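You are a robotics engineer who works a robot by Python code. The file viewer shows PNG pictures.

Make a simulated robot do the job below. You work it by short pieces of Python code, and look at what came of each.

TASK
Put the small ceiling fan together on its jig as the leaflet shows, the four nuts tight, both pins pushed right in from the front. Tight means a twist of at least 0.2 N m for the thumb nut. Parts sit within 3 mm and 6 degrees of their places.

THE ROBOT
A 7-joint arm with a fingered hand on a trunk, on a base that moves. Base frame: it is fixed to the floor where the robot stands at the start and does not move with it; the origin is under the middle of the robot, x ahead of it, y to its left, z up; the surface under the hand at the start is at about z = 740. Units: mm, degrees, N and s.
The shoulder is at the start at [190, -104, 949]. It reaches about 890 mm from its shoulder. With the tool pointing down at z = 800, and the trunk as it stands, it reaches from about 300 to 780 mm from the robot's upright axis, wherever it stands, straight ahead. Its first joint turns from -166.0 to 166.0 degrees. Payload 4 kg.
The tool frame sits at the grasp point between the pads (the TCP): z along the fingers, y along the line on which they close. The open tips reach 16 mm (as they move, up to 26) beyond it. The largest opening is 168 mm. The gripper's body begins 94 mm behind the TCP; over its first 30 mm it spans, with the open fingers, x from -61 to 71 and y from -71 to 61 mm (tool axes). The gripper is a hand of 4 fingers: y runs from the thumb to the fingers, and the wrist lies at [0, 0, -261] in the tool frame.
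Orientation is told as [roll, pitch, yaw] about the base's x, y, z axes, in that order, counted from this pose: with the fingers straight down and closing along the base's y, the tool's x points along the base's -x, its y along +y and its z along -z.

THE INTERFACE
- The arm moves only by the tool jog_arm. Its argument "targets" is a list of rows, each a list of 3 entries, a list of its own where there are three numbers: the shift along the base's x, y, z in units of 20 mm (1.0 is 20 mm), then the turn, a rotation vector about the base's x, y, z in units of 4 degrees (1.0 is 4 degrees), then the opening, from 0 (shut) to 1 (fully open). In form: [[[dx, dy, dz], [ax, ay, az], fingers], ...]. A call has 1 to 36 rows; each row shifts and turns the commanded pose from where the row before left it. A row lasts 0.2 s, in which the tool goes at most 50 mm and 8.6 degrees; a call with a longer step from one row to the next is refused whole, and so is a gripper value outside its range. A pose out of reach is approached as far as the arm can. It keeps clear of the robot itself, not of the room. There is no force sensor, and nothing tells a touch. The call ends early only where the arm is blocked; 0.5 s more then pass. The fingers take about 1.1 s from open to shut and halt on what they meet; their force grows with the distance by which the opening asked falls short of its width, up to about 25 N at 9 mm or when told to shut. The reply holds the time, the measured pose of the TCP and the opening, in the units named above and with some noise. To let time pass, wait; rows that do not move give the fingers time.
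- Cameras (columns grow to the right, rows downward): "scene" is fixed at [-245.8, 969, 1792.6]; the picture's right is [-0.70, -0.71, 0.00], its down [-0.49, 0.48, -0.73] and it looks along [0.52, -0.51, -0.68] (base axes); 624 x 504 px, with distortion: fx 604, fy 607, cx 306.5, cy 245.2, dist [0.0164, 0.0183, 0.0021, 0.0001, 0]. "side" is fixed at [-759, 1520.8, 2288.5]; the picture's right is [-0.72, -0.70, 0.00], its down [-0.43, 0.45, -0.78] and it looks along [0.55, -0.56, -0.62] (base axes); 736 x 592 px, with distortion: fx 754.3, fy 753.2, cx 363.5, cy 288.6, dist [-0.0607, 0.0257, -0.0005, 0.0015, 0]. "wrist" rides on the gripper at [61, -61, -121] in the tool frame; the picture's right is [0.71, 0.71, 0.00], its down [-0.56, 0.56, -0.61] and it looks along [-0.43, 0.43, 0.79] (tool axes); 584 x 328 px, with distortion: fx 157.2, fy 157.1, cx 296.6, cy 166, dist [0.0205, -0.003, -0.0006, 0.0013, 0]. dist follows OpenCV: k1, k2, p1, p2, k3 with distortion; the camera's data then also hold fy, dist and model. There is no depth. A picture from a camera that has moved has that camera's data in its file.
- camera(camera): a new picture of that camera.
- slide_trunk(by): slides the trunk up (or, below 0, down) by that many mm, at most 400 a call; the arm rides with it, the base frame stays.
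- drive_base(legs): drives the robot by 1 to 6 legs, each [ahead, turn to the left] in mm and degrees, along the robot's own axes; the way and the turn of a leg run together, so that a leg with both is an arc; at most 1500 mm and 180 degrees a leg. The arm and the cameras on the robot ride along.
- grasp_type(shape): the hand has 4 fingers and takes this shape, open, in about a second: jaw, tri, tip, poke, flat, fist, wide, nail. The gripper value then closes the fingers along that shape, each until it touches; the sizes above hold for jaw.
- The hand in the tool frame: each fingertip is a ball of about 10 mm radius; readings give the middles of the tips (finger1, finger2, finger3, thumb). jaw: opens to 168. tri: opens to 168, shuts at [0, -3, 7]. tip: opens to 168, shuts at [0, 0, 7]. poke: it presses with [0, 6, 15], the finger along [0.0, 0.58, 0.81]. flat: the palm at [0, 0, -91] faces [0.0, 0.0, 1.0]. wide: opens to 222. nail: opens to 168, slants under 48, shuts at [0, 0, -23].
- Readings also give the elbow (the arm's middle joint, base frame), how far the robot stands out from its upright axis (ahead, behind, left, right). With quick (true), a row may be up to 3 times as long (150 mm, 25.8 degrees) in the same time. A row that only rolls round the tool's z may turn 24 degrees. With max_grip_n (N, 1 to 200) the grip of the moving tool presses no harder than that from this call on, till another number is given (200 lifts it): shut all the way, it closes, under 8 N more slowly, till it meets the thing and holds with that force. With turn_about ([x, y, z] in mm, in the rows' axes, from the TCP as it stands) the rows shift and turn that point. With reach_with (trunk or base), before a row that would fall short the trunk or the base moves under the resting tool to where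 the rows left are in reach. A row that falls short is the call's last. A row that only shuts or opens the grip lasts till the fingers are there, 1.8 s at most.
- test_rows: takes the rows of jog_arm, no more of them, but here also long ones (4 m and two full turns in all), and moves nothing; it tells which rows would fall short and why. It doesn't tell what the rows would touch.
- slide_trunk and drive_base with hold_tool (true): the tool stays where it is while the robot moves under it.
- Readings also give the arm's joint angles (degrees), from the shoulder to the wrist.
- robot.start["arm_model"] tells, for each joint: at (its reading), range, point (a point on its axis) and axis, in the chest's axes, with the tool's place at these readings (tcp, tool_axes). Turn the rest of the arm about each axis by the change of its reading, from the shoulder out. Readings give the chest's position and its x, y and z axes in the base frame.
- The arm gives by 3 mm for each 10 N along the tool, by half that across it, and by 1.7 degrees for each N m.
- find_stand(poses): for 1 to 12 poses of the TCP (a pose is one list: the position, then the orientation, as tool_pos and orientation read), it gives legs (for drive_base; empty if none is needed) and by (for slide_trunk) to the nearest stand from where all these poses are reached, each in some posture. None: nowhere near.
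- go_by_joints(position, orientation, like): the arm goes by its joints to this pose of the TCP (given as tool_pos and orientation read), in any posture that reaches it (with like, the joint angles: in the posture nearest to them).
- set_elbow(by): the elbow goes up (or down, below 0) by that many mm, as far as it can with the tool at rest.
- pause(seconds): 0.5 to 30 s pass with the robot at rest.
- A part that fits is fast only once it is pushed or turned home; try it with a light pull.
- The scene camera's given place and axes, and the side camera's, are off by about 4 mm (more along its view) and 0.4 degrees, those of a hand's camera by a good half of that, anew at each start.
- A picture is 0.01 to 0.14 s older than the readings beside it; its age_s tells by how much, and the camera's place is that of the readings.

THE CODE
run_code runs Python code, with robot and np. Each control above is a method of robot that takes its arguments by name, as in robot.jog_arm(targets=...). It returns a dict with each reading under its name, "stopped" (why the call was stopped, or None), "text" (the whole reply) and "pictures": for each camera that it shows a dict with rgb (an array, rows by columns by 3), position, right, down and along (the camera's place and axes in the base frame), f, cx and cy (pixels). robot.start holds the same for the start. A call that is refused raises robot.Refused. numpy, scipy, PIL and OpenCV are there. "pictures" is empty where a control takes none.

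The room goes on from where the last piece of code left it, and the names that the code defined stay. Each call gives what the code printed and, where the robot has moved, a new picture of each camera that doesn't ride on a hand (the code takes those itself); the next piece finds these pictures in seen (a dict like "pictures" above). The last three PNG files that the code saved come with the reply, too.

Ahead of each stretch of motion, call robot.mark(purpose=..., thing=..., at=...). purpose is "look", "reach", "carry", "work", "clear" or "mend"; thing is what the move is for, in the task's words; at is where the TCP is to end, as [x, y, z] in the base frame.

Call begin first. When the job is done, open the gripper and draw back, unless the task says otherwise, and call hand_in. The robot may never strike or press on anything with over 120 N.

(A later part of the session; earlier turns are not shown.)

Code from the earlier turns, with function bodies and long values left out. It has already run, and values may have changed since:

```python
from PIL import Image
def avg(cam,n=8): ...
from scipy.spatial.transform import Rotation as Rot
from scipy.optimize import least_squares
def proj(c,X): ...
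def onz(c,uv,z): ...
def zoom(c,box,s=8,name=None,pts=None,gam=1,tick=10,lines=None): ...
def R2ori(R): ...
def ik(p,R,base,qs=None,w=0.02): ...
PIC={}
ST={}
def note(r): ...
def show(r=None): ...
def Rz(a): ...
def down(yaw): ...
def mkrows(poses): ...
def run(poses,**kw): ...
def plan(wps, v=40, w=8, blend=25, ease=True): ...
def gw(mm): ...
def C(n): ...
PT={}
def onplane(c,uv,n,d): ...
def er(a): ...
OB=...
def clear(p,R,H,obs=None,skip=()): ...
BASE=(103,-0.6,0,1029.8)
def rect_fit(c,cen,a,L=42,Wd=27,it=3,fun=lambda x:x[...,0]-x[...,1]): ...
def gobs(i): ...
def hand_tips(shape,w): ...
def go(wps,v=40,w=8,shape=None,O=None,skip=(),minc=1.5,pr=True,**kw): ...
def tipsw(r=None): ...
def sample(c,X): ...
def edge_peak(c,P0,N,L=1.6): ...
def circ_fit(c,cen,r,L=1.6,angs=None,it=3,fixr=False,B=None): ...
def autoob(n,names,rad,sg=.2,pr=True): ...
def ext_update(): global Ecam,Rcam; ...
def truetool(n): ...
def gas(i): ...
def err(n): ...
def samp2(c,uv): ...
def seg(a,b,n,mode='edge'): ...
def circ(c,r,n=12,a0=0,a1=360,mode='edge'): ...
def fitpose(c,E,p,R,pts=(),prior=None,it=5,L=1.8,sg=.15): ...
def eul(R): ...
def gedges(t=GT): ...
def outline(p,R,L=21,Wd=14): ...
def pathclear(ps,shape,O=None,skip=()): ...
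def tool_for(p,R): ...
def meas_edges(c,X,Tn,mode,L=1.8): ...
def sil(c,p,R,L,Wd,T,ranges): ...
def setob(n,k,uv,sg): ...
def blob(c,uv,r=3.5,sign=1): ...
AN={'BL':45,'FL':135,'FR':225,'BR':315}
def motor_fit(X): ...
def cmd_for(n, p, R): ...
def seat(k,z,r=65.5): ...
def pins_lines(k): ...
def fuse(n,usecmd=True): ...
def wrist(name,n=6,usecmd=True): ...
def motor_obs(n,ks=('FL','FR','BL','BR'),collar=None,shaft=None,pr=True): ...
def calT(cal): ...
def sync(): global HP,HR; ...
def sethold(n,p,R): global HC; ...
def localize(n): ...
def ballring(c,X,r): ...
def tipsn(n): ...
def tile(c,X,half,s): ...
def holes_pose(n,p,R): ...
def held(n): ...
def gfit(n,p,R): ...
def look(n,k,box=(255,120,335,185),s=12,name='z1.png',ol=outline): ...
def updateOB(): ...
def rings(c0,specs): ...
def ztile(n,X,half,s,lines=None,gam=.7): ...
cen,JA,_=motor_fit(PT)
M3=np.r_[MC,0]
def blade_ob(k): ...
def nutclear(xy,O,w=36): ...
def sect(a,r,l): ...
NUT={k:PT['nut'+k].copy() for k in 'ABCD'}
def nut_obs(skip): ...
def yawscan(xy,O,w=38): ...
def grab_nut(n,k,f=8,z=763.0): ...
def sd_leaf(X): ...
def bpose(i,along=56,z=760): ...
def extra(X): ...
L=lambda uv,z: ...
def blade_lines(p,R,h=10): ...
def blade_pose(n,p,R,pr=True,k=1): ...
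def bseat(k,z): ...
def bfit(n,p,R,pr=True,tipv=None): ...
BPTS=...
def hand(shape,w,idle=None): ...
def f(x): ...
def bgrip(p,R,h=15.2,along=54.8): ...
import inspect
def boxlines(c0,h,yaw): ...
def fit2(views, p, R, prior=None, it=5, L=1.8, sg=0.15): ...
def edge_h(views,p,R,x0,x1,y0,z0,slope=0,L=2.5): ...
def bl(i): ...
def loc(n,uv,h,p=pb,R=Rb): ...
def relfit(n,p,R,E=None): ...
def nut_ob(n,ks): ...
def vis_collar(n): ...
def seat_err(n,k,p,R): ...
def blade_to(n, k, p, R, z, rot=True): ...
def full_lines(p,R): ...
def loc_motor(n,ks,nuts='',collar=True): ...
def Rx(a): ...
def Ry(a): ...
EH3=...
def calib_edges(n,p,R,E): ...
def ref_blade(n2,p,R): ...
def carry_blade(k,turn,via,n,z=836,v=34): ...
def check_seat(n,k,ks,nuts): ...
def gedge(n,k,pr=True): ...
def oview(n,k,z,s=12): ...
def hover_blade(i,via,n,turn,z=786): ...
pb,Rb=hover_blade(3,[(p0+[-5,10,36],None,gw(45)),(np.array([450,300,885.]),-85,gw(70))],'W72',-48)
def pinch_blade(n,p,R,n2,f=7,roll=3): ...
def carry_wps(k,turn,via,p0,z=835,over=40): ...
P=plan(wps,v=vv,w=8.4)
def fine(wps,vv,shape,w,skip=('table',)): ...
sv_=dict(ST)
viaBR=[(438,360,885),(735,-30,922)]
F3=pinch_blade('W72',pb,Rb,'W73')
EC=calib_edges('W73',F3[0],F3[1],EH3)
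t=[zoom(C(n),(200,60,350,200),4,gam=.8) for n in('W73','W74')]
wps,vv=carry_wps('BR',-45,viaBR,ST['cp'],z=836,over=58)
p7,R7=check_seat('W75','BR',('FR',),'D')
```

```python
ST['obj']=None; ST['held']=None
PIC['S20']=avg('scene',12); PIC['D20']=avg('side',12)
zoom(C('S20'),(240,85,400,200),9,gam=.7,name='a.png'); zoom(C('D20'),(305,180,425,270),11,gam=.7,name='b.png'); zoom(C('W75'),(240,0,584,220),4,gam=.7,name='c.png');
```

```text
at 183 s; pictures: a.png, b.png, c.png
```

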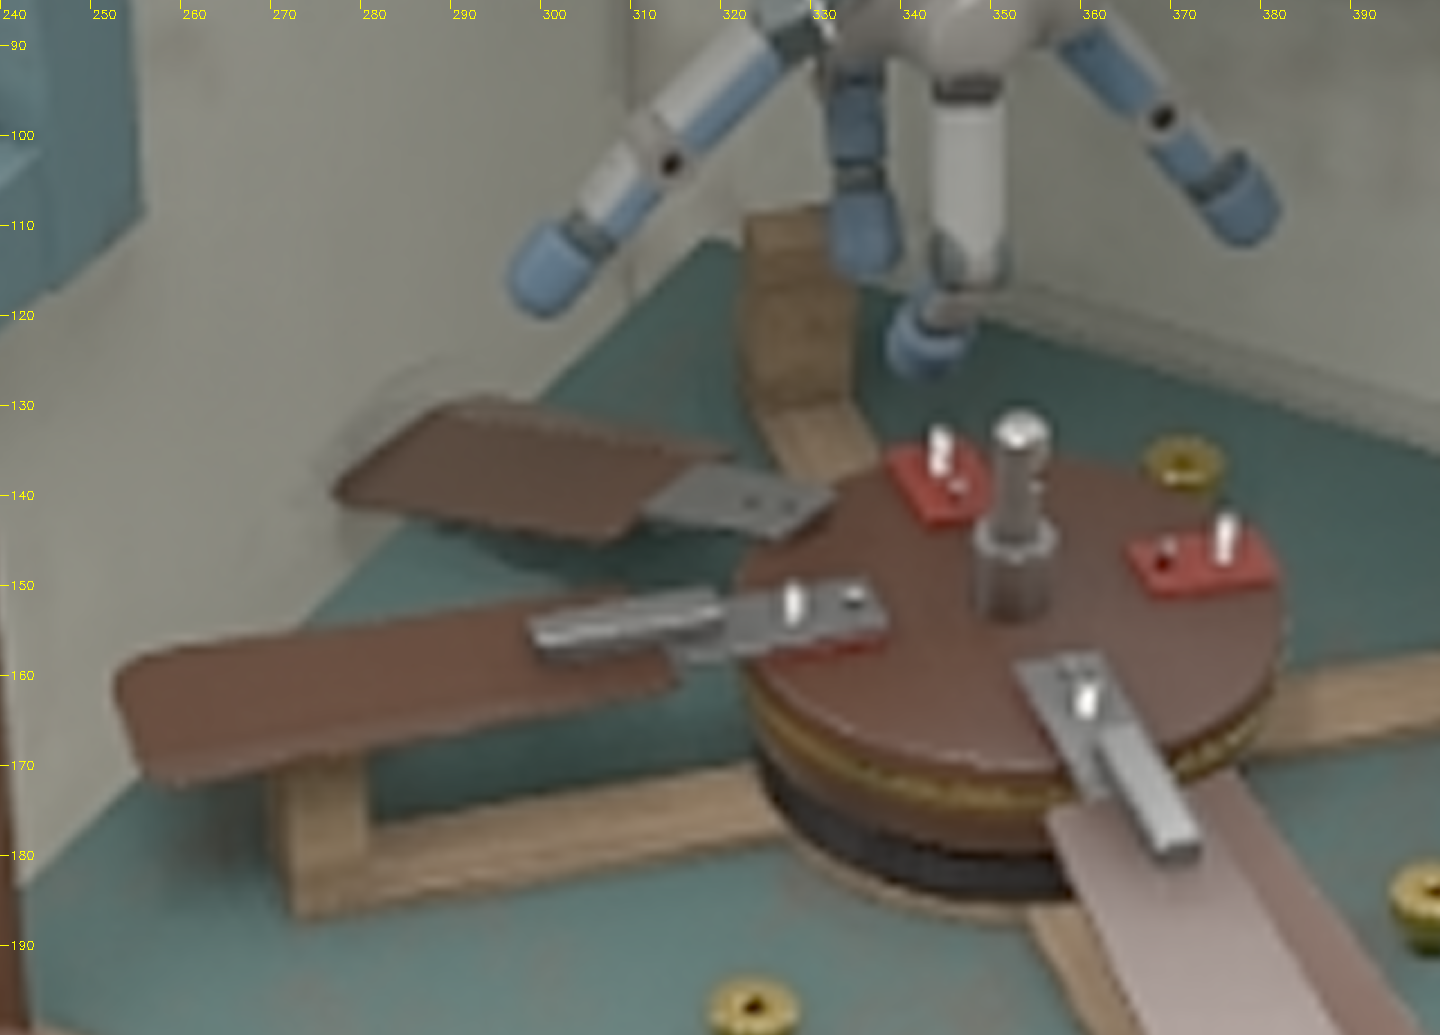

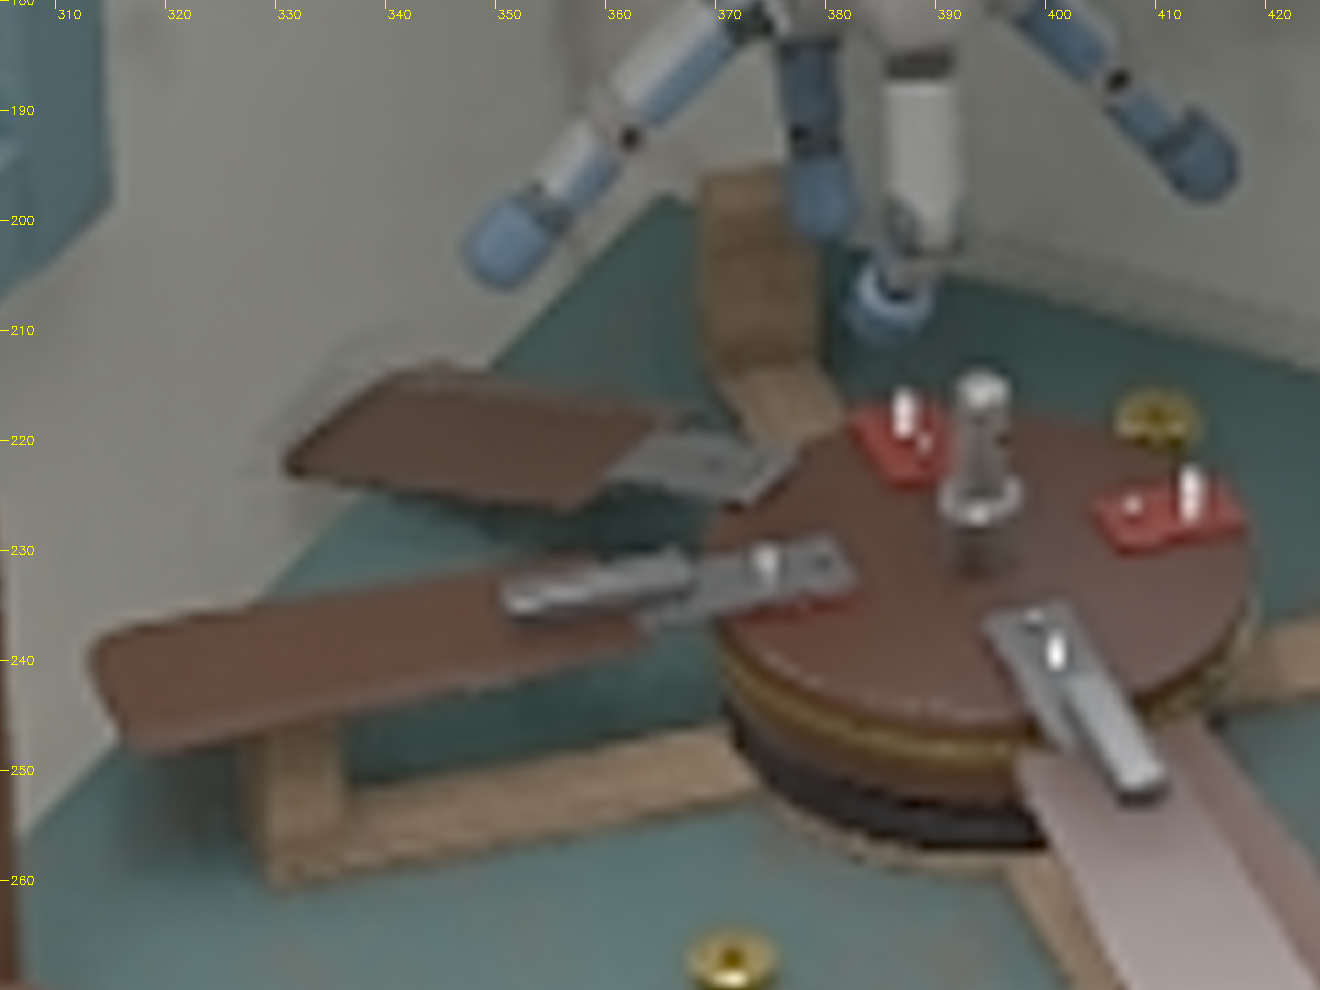

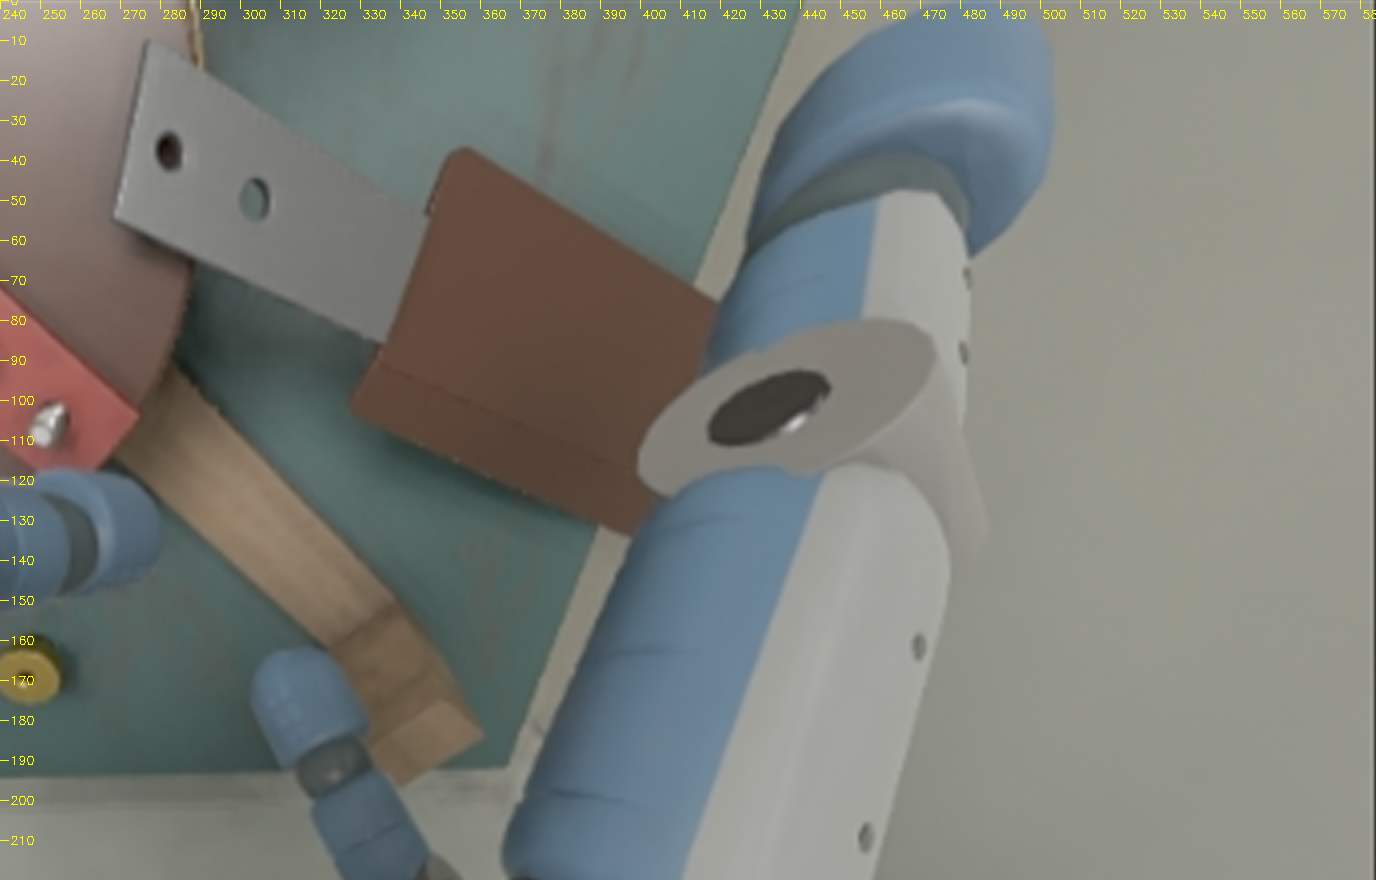

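```python
motor_obs('W75',ks=('FR','BR'),collar=vis_collar('W75')); nut_ob('W75','AD'); localize('W75')
cw,cs=C('W75'),C('S20')
obsU=[(cw,(-20,0,-3.6),(282,37.5),.3),(cw,(0,0,-3.6),(303.6,49.7),.3),(cw,(-27.6,-13.75,-3.6),(277.2,9.5),.5),(cw,(-27.6,13.75,-3.6),(268.4,53.9),.5),(cw,(44,-13.75,-3.6),(347.3,53.5),.7),(cw,(44,13.75,-3.6),(337,86),.7),
      (cs,(-20,0,-3.6),(327.8,141.3),.4),(cs,(0,0,-3.6),(323.5,140.6),.4),(cs,(-27.6,-13.75,-3.6),(326.5,144.9),.5),(cs,(-27.6,13.75,-3.6),(332.7,139.5),.5),(cs,(208,-37,-3.6),(277.3,139.8),.8),(cs,(210,17,-3.6),(288.7,130.3),.8)]
def fpts(obs,p,R):
    f=lambda x:np.concatenate([(proj(c,Rot.from_rotvec(x[3:]).as_matrix()@R@np.array(X,float)+p+x[:3])-uv)/s for c,X,uv,s in obs])
    s=least_squares(f,np.zeros(6),loss='soft_l1'); return p+s.x[:3],Rot.from_rotvec(s.x[3:]).as_matrix()@R,s.fun.round(1)
pU,RU,rs=fpts(obsU,np.array([795,-100,808.]),Rz(15)@Ry(15)@Rx(180)); print(pU,eul(RU@Rx(180)),rs)
def ul(p,R): return [np.array([[44,-13.75,-3.6],[-27.6,-13.75,-3.6],[-27.6,13.75,-3.6],[44,13.75,-3.6]])@R.T+p,np.array([[44,-29.4,-3.6],[205,-39,-3.6],[211.8,-30,-3.6],[211.8,16,-3.6],[205,40,.1],[44,32,0],[44,16,-3.6],[44,-29.4,-3.6]])@R.T+p]+[np.array([[x,0,-3.6]+r*er(a) for a in range(0,361,20)])@R.T+p for x,r in((0,3.8),(-20,3))]
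zoom(cs,(260,110,370,170),12,lines=ul(pU,RU),gam=.7,name='a.png'); zoom(cw,(240,0,450,160),6,lines=ul(pU,RU),gam=.7,name='b.png')
T=lambda X:(Rz(JA).T@(X-M3)).round(1)
for X in [(-27.6,0,0),(-20,0,0),(0,0,0),(33,0,0),(70,0,0),(211.8,-30,0),(211.8,16,0),(205,40,3.7),(84.5,0,10)]: print(X,T(pU+RU@np.array(X,float)))
print('table back edge',[T(onz(cw,uv,742.3)) for uv in [(439,0),(413.3,70),(389.5,131.5),(367,191)]])
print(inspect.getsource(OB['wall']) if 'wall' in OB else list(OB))
```

```text
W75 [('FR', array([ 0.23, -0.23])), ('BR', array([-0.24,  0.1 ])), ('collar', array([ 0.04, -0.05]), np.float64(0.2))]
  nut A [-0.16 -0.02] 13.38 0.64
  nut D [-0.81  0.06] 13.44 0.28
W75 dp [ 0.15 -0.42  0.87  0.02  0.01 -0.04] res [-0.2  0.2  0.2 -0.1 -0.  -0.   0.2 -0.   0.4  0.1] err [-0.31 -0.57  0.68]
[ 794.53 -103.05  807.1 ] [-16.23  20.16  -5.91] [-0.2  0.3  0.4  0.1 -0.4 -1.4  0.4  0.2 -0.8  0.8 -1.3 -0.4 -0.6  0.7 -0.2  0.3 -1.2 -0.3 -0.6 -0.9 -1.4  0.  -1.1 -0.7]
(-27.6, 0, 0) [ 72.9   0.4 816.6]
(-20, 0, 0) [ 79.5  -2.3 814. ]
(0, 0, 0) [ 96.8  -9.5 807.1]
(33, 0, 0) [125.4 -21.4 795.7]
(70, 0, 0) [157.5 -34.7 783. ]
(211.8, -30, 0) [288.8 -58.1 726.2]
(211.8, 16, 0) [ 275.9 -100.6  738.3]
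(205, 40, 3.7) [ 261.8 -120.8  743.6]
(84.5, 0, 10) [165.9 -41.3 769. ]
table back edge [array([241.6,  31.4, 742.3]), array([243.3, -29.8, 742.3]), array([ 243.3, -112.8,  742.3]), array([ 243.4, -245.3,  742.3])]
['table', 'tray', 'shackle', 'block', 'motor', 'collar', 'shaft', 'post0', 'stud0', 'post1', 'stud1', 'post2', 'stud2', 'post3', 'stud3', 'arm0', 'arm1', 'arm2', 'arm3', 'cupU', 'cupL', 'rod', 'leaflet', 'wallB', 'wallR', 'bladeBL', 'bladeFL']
at 183 s; pictures: a.png, b.png
```

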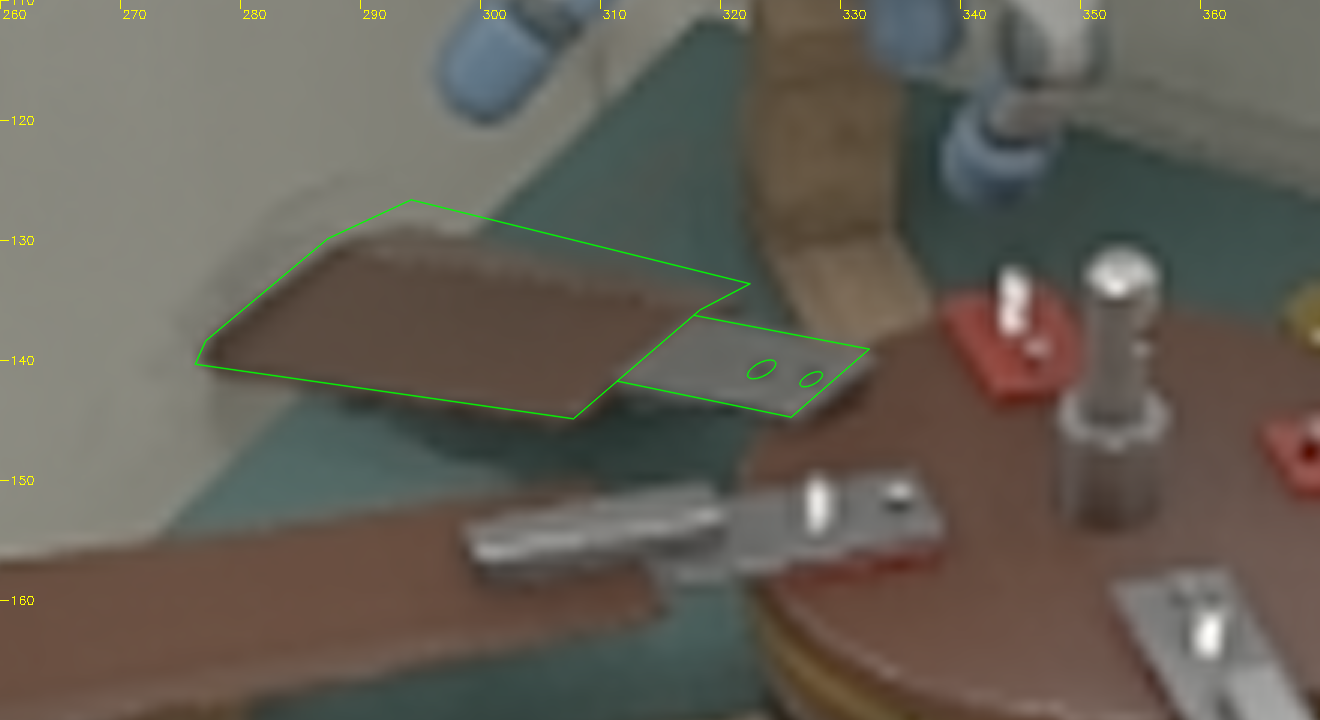

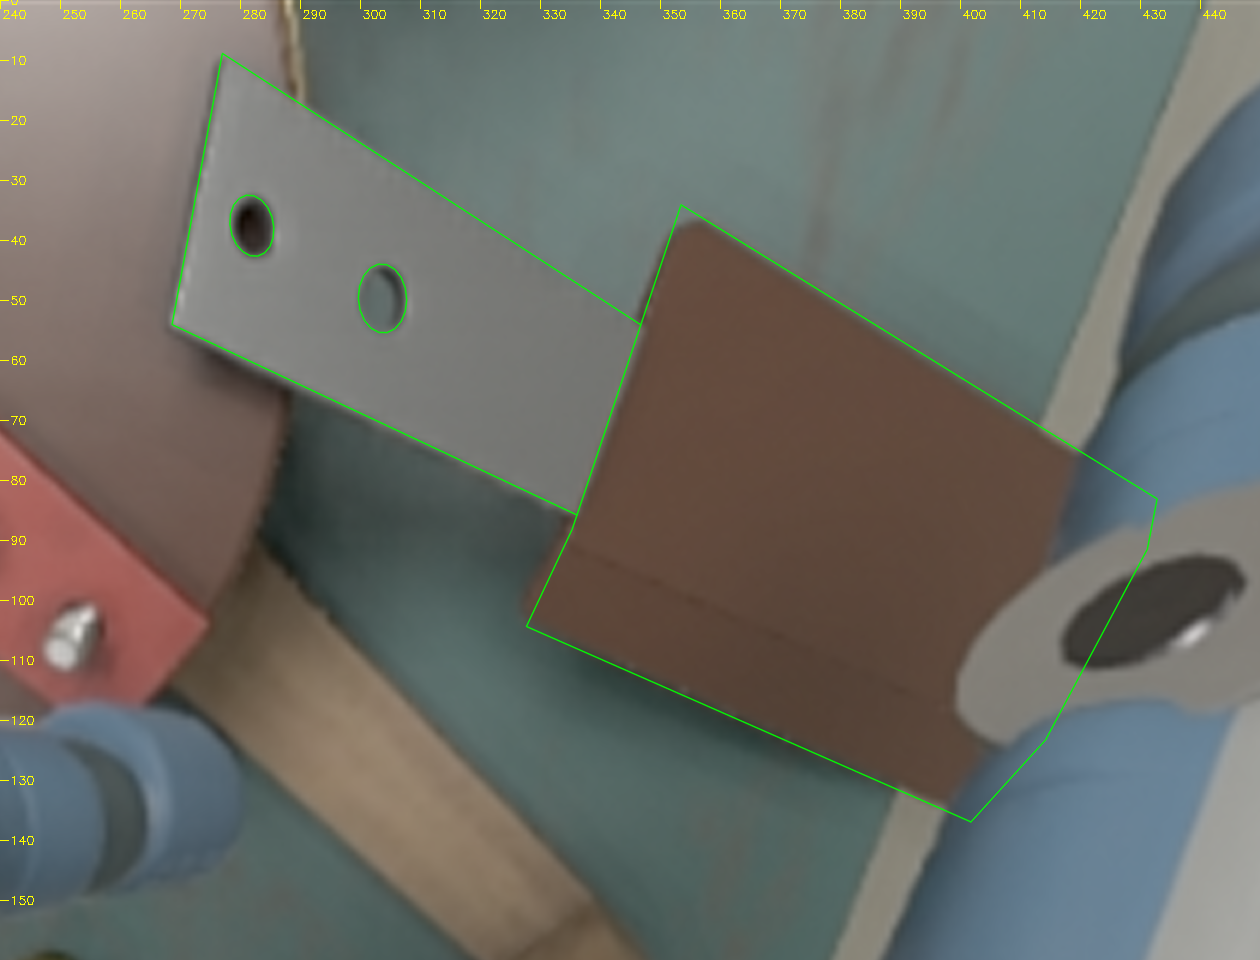

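```python
EU=seg((-22,13.75,-3.6),(40,13.75,-3.6),12)+seg((-24,-13.75,-3.6),(40,-13.75,-3.6),12)+seg((-27.63,-11,-3.6),(-27.63,11,-3.6),8)+circ((0,0,-3.6),3.8,12)+circ((-20,0,-3.6),3.08,10)
EUs=seg((52,-29.9,-3.6),(150,-35.8,-3.6),12)
pU2,RU2,rs,sd=fit2([(cw,EU+EUs,1),(cs,EU[:32]+EUs+seg((211.8,-25,-3.6),(211.8,10,-3.6),5),.5)],pU,RU); print(pU2,eul(RU2@Rx(180)),rs,sd)
print('right table edge',[T(onz(cw,uv,742.3)) for uv in [(135,196.5),(250,194),(367,191)]])
def sd_blade(p,R):
    def f(X):
        L=(X-p)@R; hw=np.clip(30+(L[:,0]-44)*10/165,30,40)
        def bx(q): return np.linalg.norm(np.maximum(q,0),axis=1)+np.minimum(q.max(1),0)
        return np.minimum.reduce([bx(np.c_[np.abs(L[:,0]-128)-84,np.abs(L[:,1])-hw,np.abs(L[:,2]+1.8-np.clip((L[:,1]-16)*.3,0,7))-1.8]),bx(np.abs(L-[8.2,0,-1.8])-[35.8,13.75,1.8]),bx(np.abs(L-[54.75,0,5])-[29.75,7,5])])
    return f
OB['fallen']=sd_blade(pU2,RU2)
OB['wallB']=lambda X:285-(X-M3)@er(JA)
def ugrip(p,R,along=30,gam=6,back=0):
    Rg=R@Ry(gam); return p+R@[along,0,-1.8]-Rg@[0,0,6.5+back],Rg
for along in (26,30):
  for gam in (4,7,10):
    pg,Rg=ugrip(pU2,RU2,along,gam); print(along,gam,pg,R2ori(Rg),[(k,float(v)) for v,k in clear(pg,Rg,hand('tip',42))[:4]],[(k,float(v)) for v,k in clear(pg,Rg,hand('tipc',30))[:4]])
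```

```text
[ 794.63 -103.11  805.78] [-14.42  20.28  -6.08] 0.23466109136985236 [0.04 0.04 0.29 0.35 0.14 0.16]
right table edge [array([-222.3, -244.7,  742.3]), array([   0.7, -246.2,  742.3]), array([ 243.4, -245.3,  742.3])]
26 4 [ 821.44 -103.89  804.45] [ 14.09 -16.4  174.95] [('fallen', 7.1), ('shaft', 14.4), ('collar', 14.9), ('wallB', 17.2)] [('fallen', -2.8), ('bladeBL', 3.7), ('motor', 7.4), ('collar', 15.1)]
26 7 [ 821.12 -103.87  804.54] [ 13.9  -13.49 175.7 ] [('fallen', 7.1), ('collar', 10.0), ('shaft', 12.5), ('bladeBL', 22.2)] [('fallen', 1.1), ('bladeBL', 1.3), ('motor', 2.6), ('collar', 13.3)]
26 10 [ 820.78 -103.84  804.61] [ 13.75 -10.58 176.44] [('collar', 6.2), ('fallen', 7.1), ('shaft', 10.8), ('bladeBL', 18.2)] [('motor', -2.2), ('bladeBL', -0.4), ('fallen', 1.1), ('collar', 11.7)]
30 4 [ 825.17 -104.29  803.06] [ 14.09 -16.4  174.95] [('fallen', 4.7), ('wallB', 13.7), ('collar', 14.7), ('shaft', 15.2)] [('fallen', -2.8), ('bladeBL', 2.1), ('motor', 6.0), ('wallB', 13.7)]
30 7 [ 824.85 -104.26  803.15] [ 13.9  -13.49 175.7 ] [('fallen', 4.6), ('collar', 9.9), ('shaft', 13.1), ('wallB', 19.0)] [('bladeBL', -0.5), ('fallen', 1.1), ('motor', 1.3), ('collar', 15.9)]
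30 10 [ 824.51 -104.24  803.22] [ 13.75 -10.58 176.44] [('fallen', 4.6), ('collar', 6.2), ('shaft', 11.1), ('bladeBL', 16.3)] [('motor', -3.6), ('bladeBL', -1.6), ('fallen', 1.1), ('collar', 14.3)]
at 183 s; pictures: none, as the robot has not moved
```

```python
pg,Rg=ugrip(pU2,RU2,27,6); ph,_=ugrip(pU2,RU2,27,6,back=32)
p0=ST['cp'].copy()
Rmid=Rot.from_rotvec(.75*Rot.from_matrix(Rg@ST['cR'].T).as_rotvec()).as_matrix()@ST['cR']
wps=[(p0+[3,12,22],None,gw(44)),(ph+[-3,-22,48],Rmid,None),(ph+[3,0,26],Rg,None),(ph,None,None)]; vv=[18,18,18,14]
print(pg,ph,fine(wps,vv,'tip',44,skip=()))
P=plan(wps,v=vv); print(robot.test_rows(targets=mkrows(P+[(pg,Rg,gw(44))]))['text'][:400])
```

```text
[ 822.16 -103.97  804.16] [830.5  -96.89 834.23] {'stud3': 16.1, 'fallen': 45.7, 'wallB': 6.9}
would fall short: row 8, 9, 10, 11 (row 8: joint 4 at its end (1 is at the shoulder); short by 8.0 mm and 8.0 degrees; no clear posture reaches the last pose from here; it does with the base 100.0 mm ahead and 0.0 to the left; it does with the tool turned by [10.0, -11.0, 0.0] degrees about the base axes; with reach_with the robot looks for a place from which the rows are in reach)
fingertips at t
at 183 s; pictures: scene, side
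```

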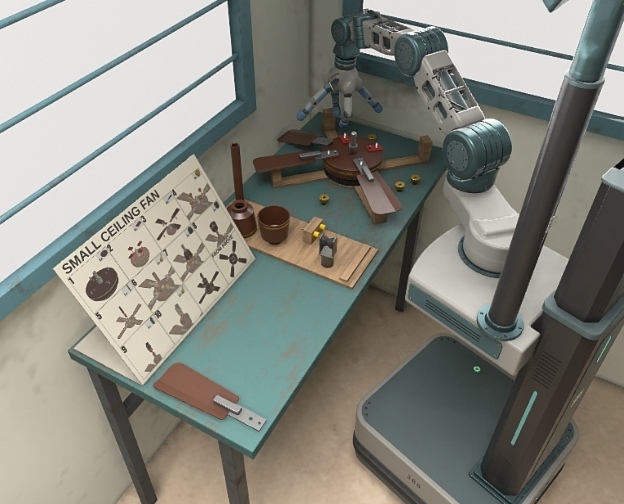

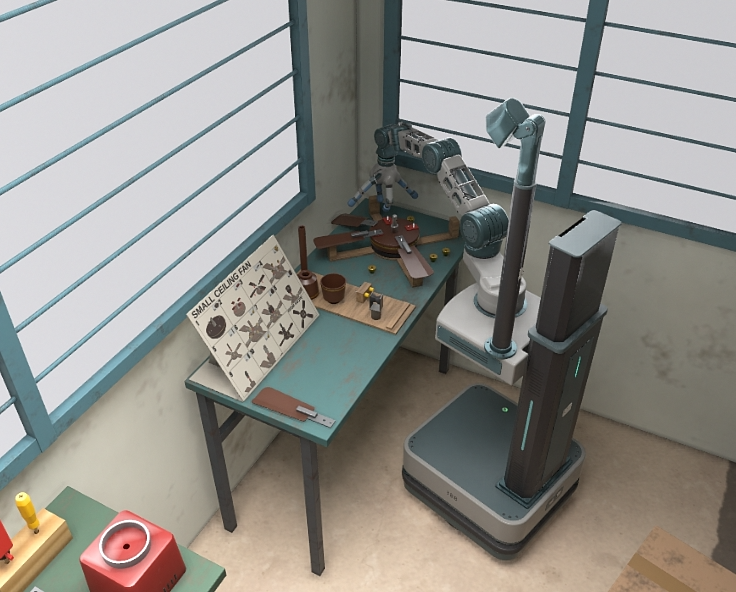

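```python
print(robot.start['arm_model']); print(BASE)
def po(p,R): return [float(x) for x in p]+[float(x) for x in R2ori(R)]
print(robot.find_stand(poses=[po(pg,Rg),po(ph+[3,0,26],Rg),po([822,-104,965],down(175))]))
Image.fromarray(np.vstack([np.hstack([C('W65')['rgb'],C('W50')['rgb']]),np.hstack([C('W72')['rgb'],C('W69')['rgb']])])).resize((1752,984),Image.BICUBIC).save('a.png')
zoom(C('S20'),(380,150,624,480),3,gam=.8,name='b.png');
```

```text
{'at': [38.58, -21.75, 1.5, 88.51, -28.22, 89.99, -78.6], 'range': [[-164.0, 164.0], [-135.0, 135.0], [-84.0, 118.0], [2.0, 147.0], [-84.0, 84.0], [-115.0, 115.0], [-172.0, 172.0]], 'point': [[60.0, 0.0, -159.7], [189.8, -103.5, -79.7], [189.8, -103.5, 0.1], [230.7, -115.9, 261.3], [433.2, -177.1, 297.2], [506.6, -162.3, 297.2], [506.6, -162.3, 227.2]], 'axis': [[0.0, 0.0, -1.0], [0.0, 0.0, -1.0], [0.2894, 0.9572, 0.0], [0.2894, 0.9572, 0.0], [-0.0001, 0.0, -1.0], [-0.1975, 0.9803, 0.0001], [0.0, 0.0001, -1.0]], 'slides': [False, False, False, False, False, False, False], 'tcp': [506.6, -162.3, 36.4], 'tool_axes': [[-1.0, 0.0001, 0.0], [0.0001, 1.0, 0.0001], [0.0, 0.0001, -1.0]]}
(103, -0.6, 0, 1029.8)
{'stopped': None, 'text': 'legs: [[0.0, 45.0], [212.1, 0.0], [0.0, -45.0]]\nby: 0.0', 'legs': [[0.0, 45.0], [212.1, 0.0], [0.0, -45.0]], 'by': 0.0, 'pictures': {}}
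at 183 s; pictures: scene, side, a.png, b.png
```

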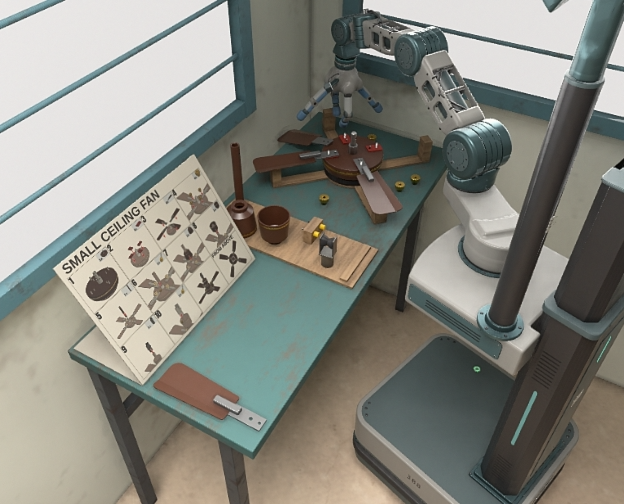

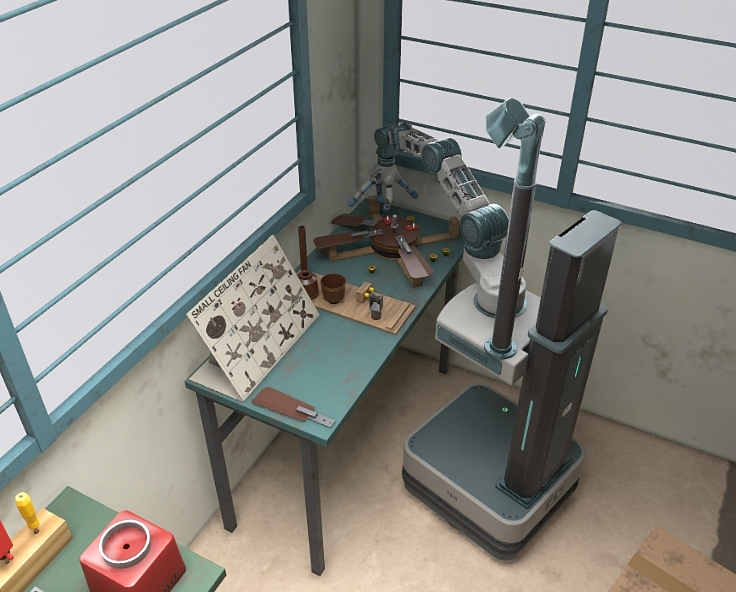

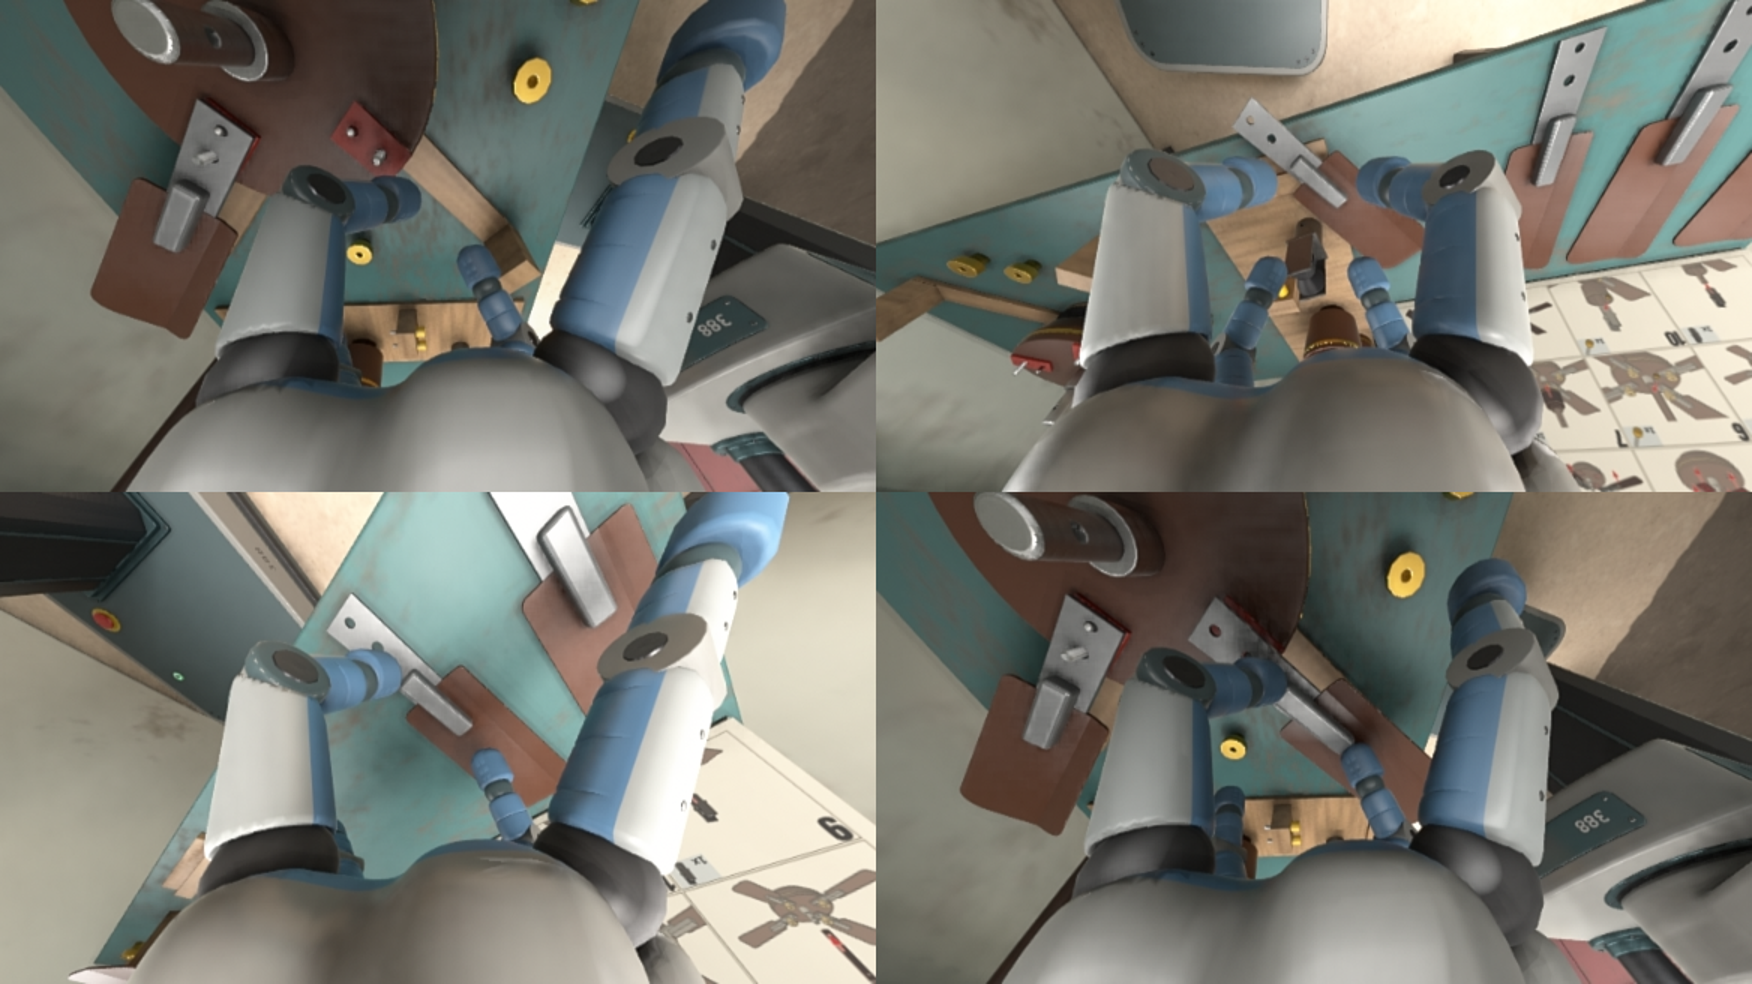

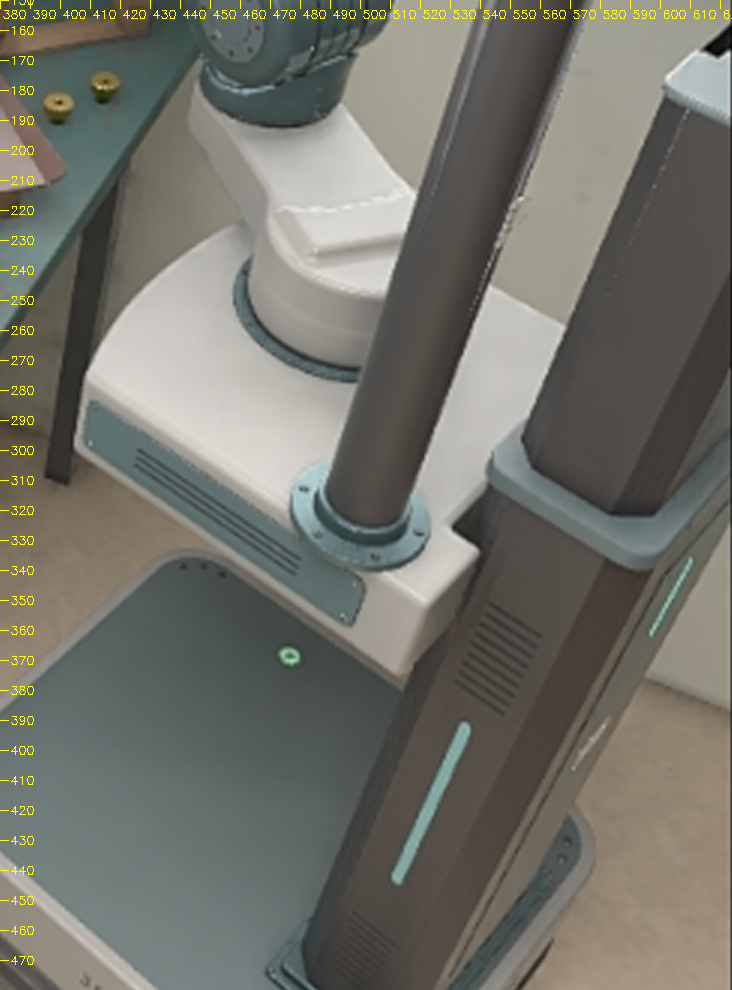

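```python
cs=C('S20')
for z in (760,780,800,820): print(z,proj(cs,np.array([164,-1,z])))
zt=min(np.arange(740,860,1.),key=lambda z:np.linalg.norm(proj(cs,np.array([164,-1,z]))-[489,250])); print('top',zt)
for uv in [(407.5,275),(412,262),(425,245),(440,232),(455,225),(522,350)]:
    X=onz(cs,uv,zt); print(uv,X,T(X))
print('lower corner',[ (z,onz(cs,(404.5,298),z)) for z in (zt-60,zt-80,zt-100)])
print('legs',T(onz(cs,(398,311),0)), 'base corner',[(z,onz(cs,(437,333),z)) for z in (200,250)])
q=np.array(ST['r']['joint angles'])
poses=[(pg,Rg),(ph,Rg),(ph+[3,0,26],Rg),(np.array([822,-104,900.]),down(175)),(np.array([822,-104,965.]),down(175))]
for base in [(104,-1,0,1029),(104,-1,0,1100),(144,-1,0,1029),(144,-1,0,1100),(174,-1,0,1029),(174,-1,0,1100),(200,-1,0,1100)]:
    o=[]
    for p,R in poses:
        qq,e_=ik(p,R,base,q+[0,0,0,0,0,0,70],w=.005); o.append((round(e_,1),round(qq[3]),round(qq[0])))
    print(base,o)
```

```text
760 [483.3  283.97]
780 [485.01 278.03]
800 [486.76 271.98]
820 [488.54 265.81]
top 859.0
(407.5, 275) [252.56 187.76 859.  ] [-339.1  424.4  859. ]
(412, 262) [270.89 149.52 859.  ] [-332.5  382.6  859. ]
(425, 245) [284.94  85.22 859.  ] [-337.4  316.9  859. ]
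(440, 232) [288.13  24.91 859.  ] [-351.7  258.2  859. ]
(455, 225) [278.63 -20.47 859.  ] [-373.8  217.5  859. ]
(522, 350) [-24.95 185.34 859.  ] [-605.6  501.7  859. ]
lower corner [(np.float64(799.0), array([244.69, 197.18, 799.  ])), (np.float64(779.0), array([254.63, 181.55, 779.  ])), (np.float64(759.0), array([264.56, 165.93, 759.  ]))]
legs [-146.7 -200.6   -0. ] base corner [(200, array([ 367.46, -227.32,  200.  ])), (250, array([ 348.1 , -189.63,  250.  ]))]
(104, -1, 0, 1029) [(np.float64(37.7), 44, 4), (np.float64(48.1), 45, 3), (np.float64(55.8), 47, 3), (np.float64(0.0), 52, 24), (np.float64(0.0), 39, 20)]
(104, -1, 0, 1100) [(np.float64(29.4), 36, 4), (np.float64(36.8), 39, 3), (np.float64(41.8), 41, 3), (np.float64(0.0), 59, 26), (np.float64(0.0), 53, 25)]
(144, -1, 0, 1029) [(np.float64(14.0), 48, 4), (np.float64(25.1), 50, 3), (np.float64(33.4), 52, 3), (np.float64(0.0), 69, 30), (np.float64(0.0), 60, 28)]
(144, -1, 0, 1100) [(np.float64(4.5), 41, 4), (np.float64(12.3), 43, 3), (np.float64(17.8), 46, 3), (np.float64(0.0), 74, 31), (np.float64(0.0), 70, 30)]
(174, -1, 0, 1029) [(np.float64(0.0), 60, 11), (np.float64(7.9), 54, 3), (np.float64(16.7), 56, 2), (np.float64(0.0), 79, 33), (np.float64(0.0), 71, 31)]
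(174, -1, 0, 1100) [(np.float64(0.0), 61, 18), (np.float64(0.0), 58, 13), (np.float64(0.0), 51, 5), (np.float64(0.0), 84, 34), (np.float64(0.0), 80, 33)]
(200, -1, 0, 1100) [(np.float64(0.0), 72, 23), (np.float64(0.0), 70, 21), (np.float64(0.0), 69, 18), (np.float64(0.0), 92, 36), (np.float64(0.0), 88, 36)]
at 183 s; pictures: none, as the robot has not moved
```

```python
robot.mark(purpose='mend',thing='dropped blade',at=[float(x) for x in pg])
note(robot.drive_base(legs=[[80,0]],hold_tool=True)); print(ST['r']['text'])
```

```text
time_s: 185.0
tool_pos: [808.7, -180.6, 851.0]
orientation: [-0.2, 2.8, -118.3]
grip_width: 40.9
shape: tip
fingertips: [[123.6, -0.4, -12.6], [0.0, 28.5, 5.5], [-124.3, -0.2, -13.1], [-0.1, -30.4, 6.3]]
joint angles: [43.3, -32.1, 35.6, 84.2, -5.5, 59.5, 21.8]
elbow: [541.3, -149.6, 1221.4]
trunk travel left (down, up): [-514.0, 76.0]
robot x, y, heading: [182.9, -2.3, 0.2]
stands out: [700.0, 255.0, 267.0, 308.0]
chest position: [181.7, -0.4, 1031.0]
chest axes: [[1.0, 0.0006, 0.0003], [-0.0006, 1.0, 0.0], [-0.0003, 0.0, 1.0]]
at 185 s; pictures: scene, side
```

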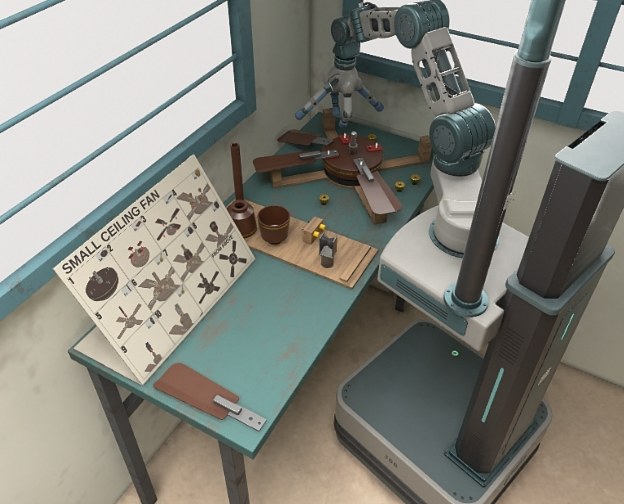

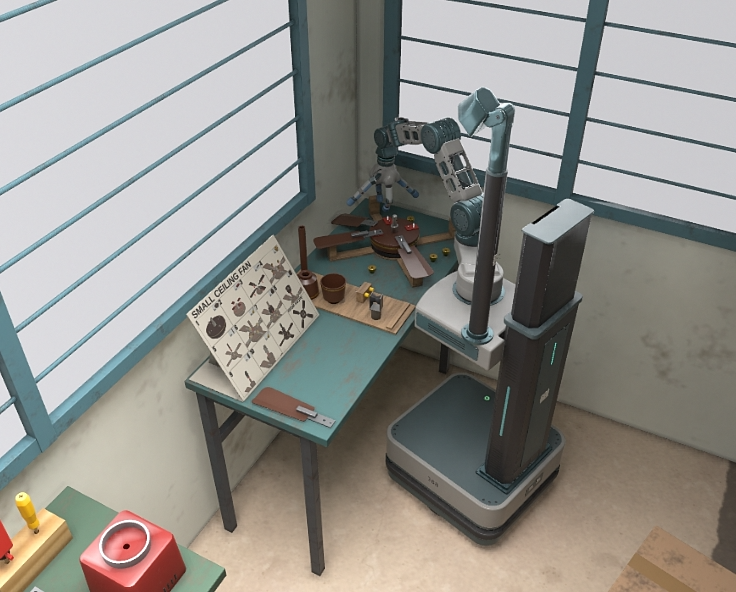

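```python
note(robot.slide_trunk(by=55,hold_tool=True)); show()
BASE=(182,-0.6,0,1085)
P=plan(wps,v=vv); print(robot.test_rows(targets=mkrows(P+[(pg,Rg,gw(44))]))['text'][:400])
```

```text
t 186.3 pos [810.4, -182.1, 850.9] ori [-0.3, 2.8, -118.2] w 40.9 stop None
   q [43.9, -33.0, 41.7, 86.1, -4.4, 51.5, 20.9] tips [[123.6, -0.4, -12.6], [0.0, 28.5, 5.5], [-124.3, -0.2, -13.1], [-0.1, -30.4, 6.3]] trunk [-569.0, 21.0]
   cmd [ 809.8  -181.09  850.91] [  -0.28    3.16 -118.16] meas-cmd [ 0.6  -1.01 -0.01]
every row is in reach
fingertips at the last pose, as now bent (base frame): [[945.0, -112.0, 785.0], [820.0, -134.0, 806.0], [706.0, -92.0, 848.0], [821.0, -77.0, 792.0]]
at 186 s; pictures: scene, side
```

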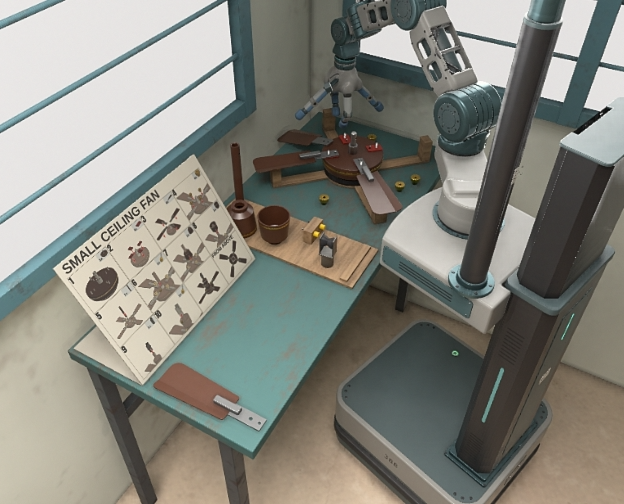

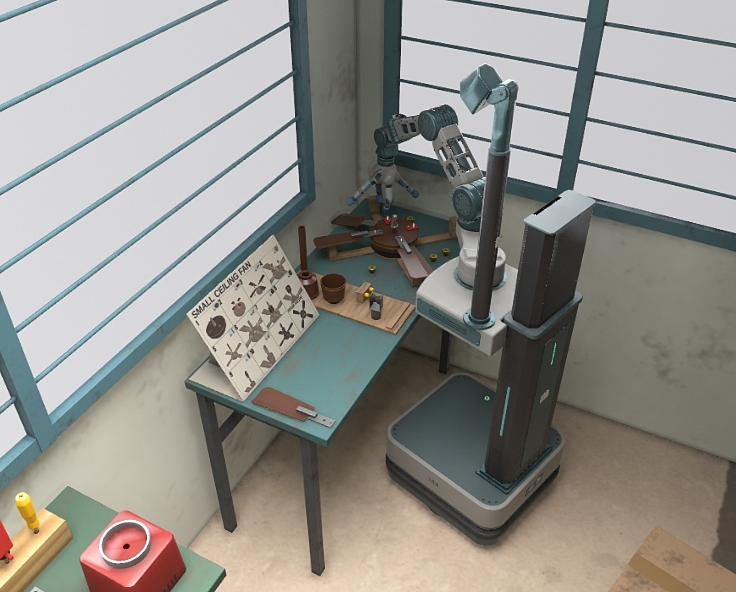

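```python
cs=C('S20'); n_=er(JA)
for d in (262,289):
    print(d,[T(onplane(cs,uv,n_,n_@M3+d)) for uv in [(256,108),(254,60),(250,5),(236,112),(230,60),(309,100),(306,30)]])
P=plan(wps,v=np.array(vv)/3)
for p,R,g in P[::4]+[P[-1],(pg,Rg,0)]: print(T(p),'wrist',T(p+R@[0,0,-261]),'cam',T(p+R@[68,-68,-130]),'idle',T(p+R@[123,0,-12]))
zoom(cs,(200,0,400,180),5,gam=.8,name='a.png');
```

```text
262 [array([262. ,  89.7, 921.6]), array([ 262. ,   84.6, 1061.7]), array([ 262. ,   86.9, 1206.8]), array([262. , 183.7, 957.5]), array([ 262. ,  189. , 1106.2]), array([ 262. , -215.2,  795.7]), array([ 262. , -195.4, 1036.5])]
289 [array([289. ,  50.8, 894. ]), array([ 289. ,   45.6, 1038.6]), array([ 289. ,   47.9, 1188.2]), array([289. , 147.8, 931.1]), array([ 289. ,  153.2, 1084.5]), array([ 289. , -263.7,  764.1]), array([ 289. , -243.2, 1012.6])]
[ 89.8 -87.4 853.5] wrist [  80.6  -98.5 1114.1] cam [ 84.8   3.2 987.4] idle [176.   -0.8 872.3]
[ 96.3 -76.6 873.2] wrist [  88.4  -85.5 1133.9] cam [  94.6   15.1 1006.4] idle [184.9   7.8 890.8]
[109.1 -56.8 877.4] wrist [ 126.4  -38.6 1137.2] cam [155.   40.5 998.2] idle [223.6 -10.3 878.6]
[122.  -37.  881.6] wrist [ 172.2   -3.3 1135.5] cam [212.6  46.5 986.2] idle [245.  -36.6 869.6]
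[131.6 -21.7 868. ] wrist [ 204.    14.7 1116.1] cam [245.5  44.5 961.9] idle [250.4 -50.9 850.3]
[134.8 -14.5 850.4] wrist [ 216.6   21.4 1095.7] cam [257.   42.6 939.7] idle [249.6 -55.9 831. ]
[133.  -13.9 834.2] wrist [ 214.8   21.9 1079.5] cam [255.2  43.1 923.5] idle [247.8 -55.3 814.8]
[133.  -13.9 834.2] wrist [ 214.8   21.9 1079.5] cam [255.2  43.1 923.5] idle [247.8 -55.3 814.8]
[123.  -18.3 804.2] wrist [ 204.8   17.5 1049.4] cam [245.2  38.7 893.5] idle [237.8 -59.7 784.7]
at 186 s; pictures: a.png
```

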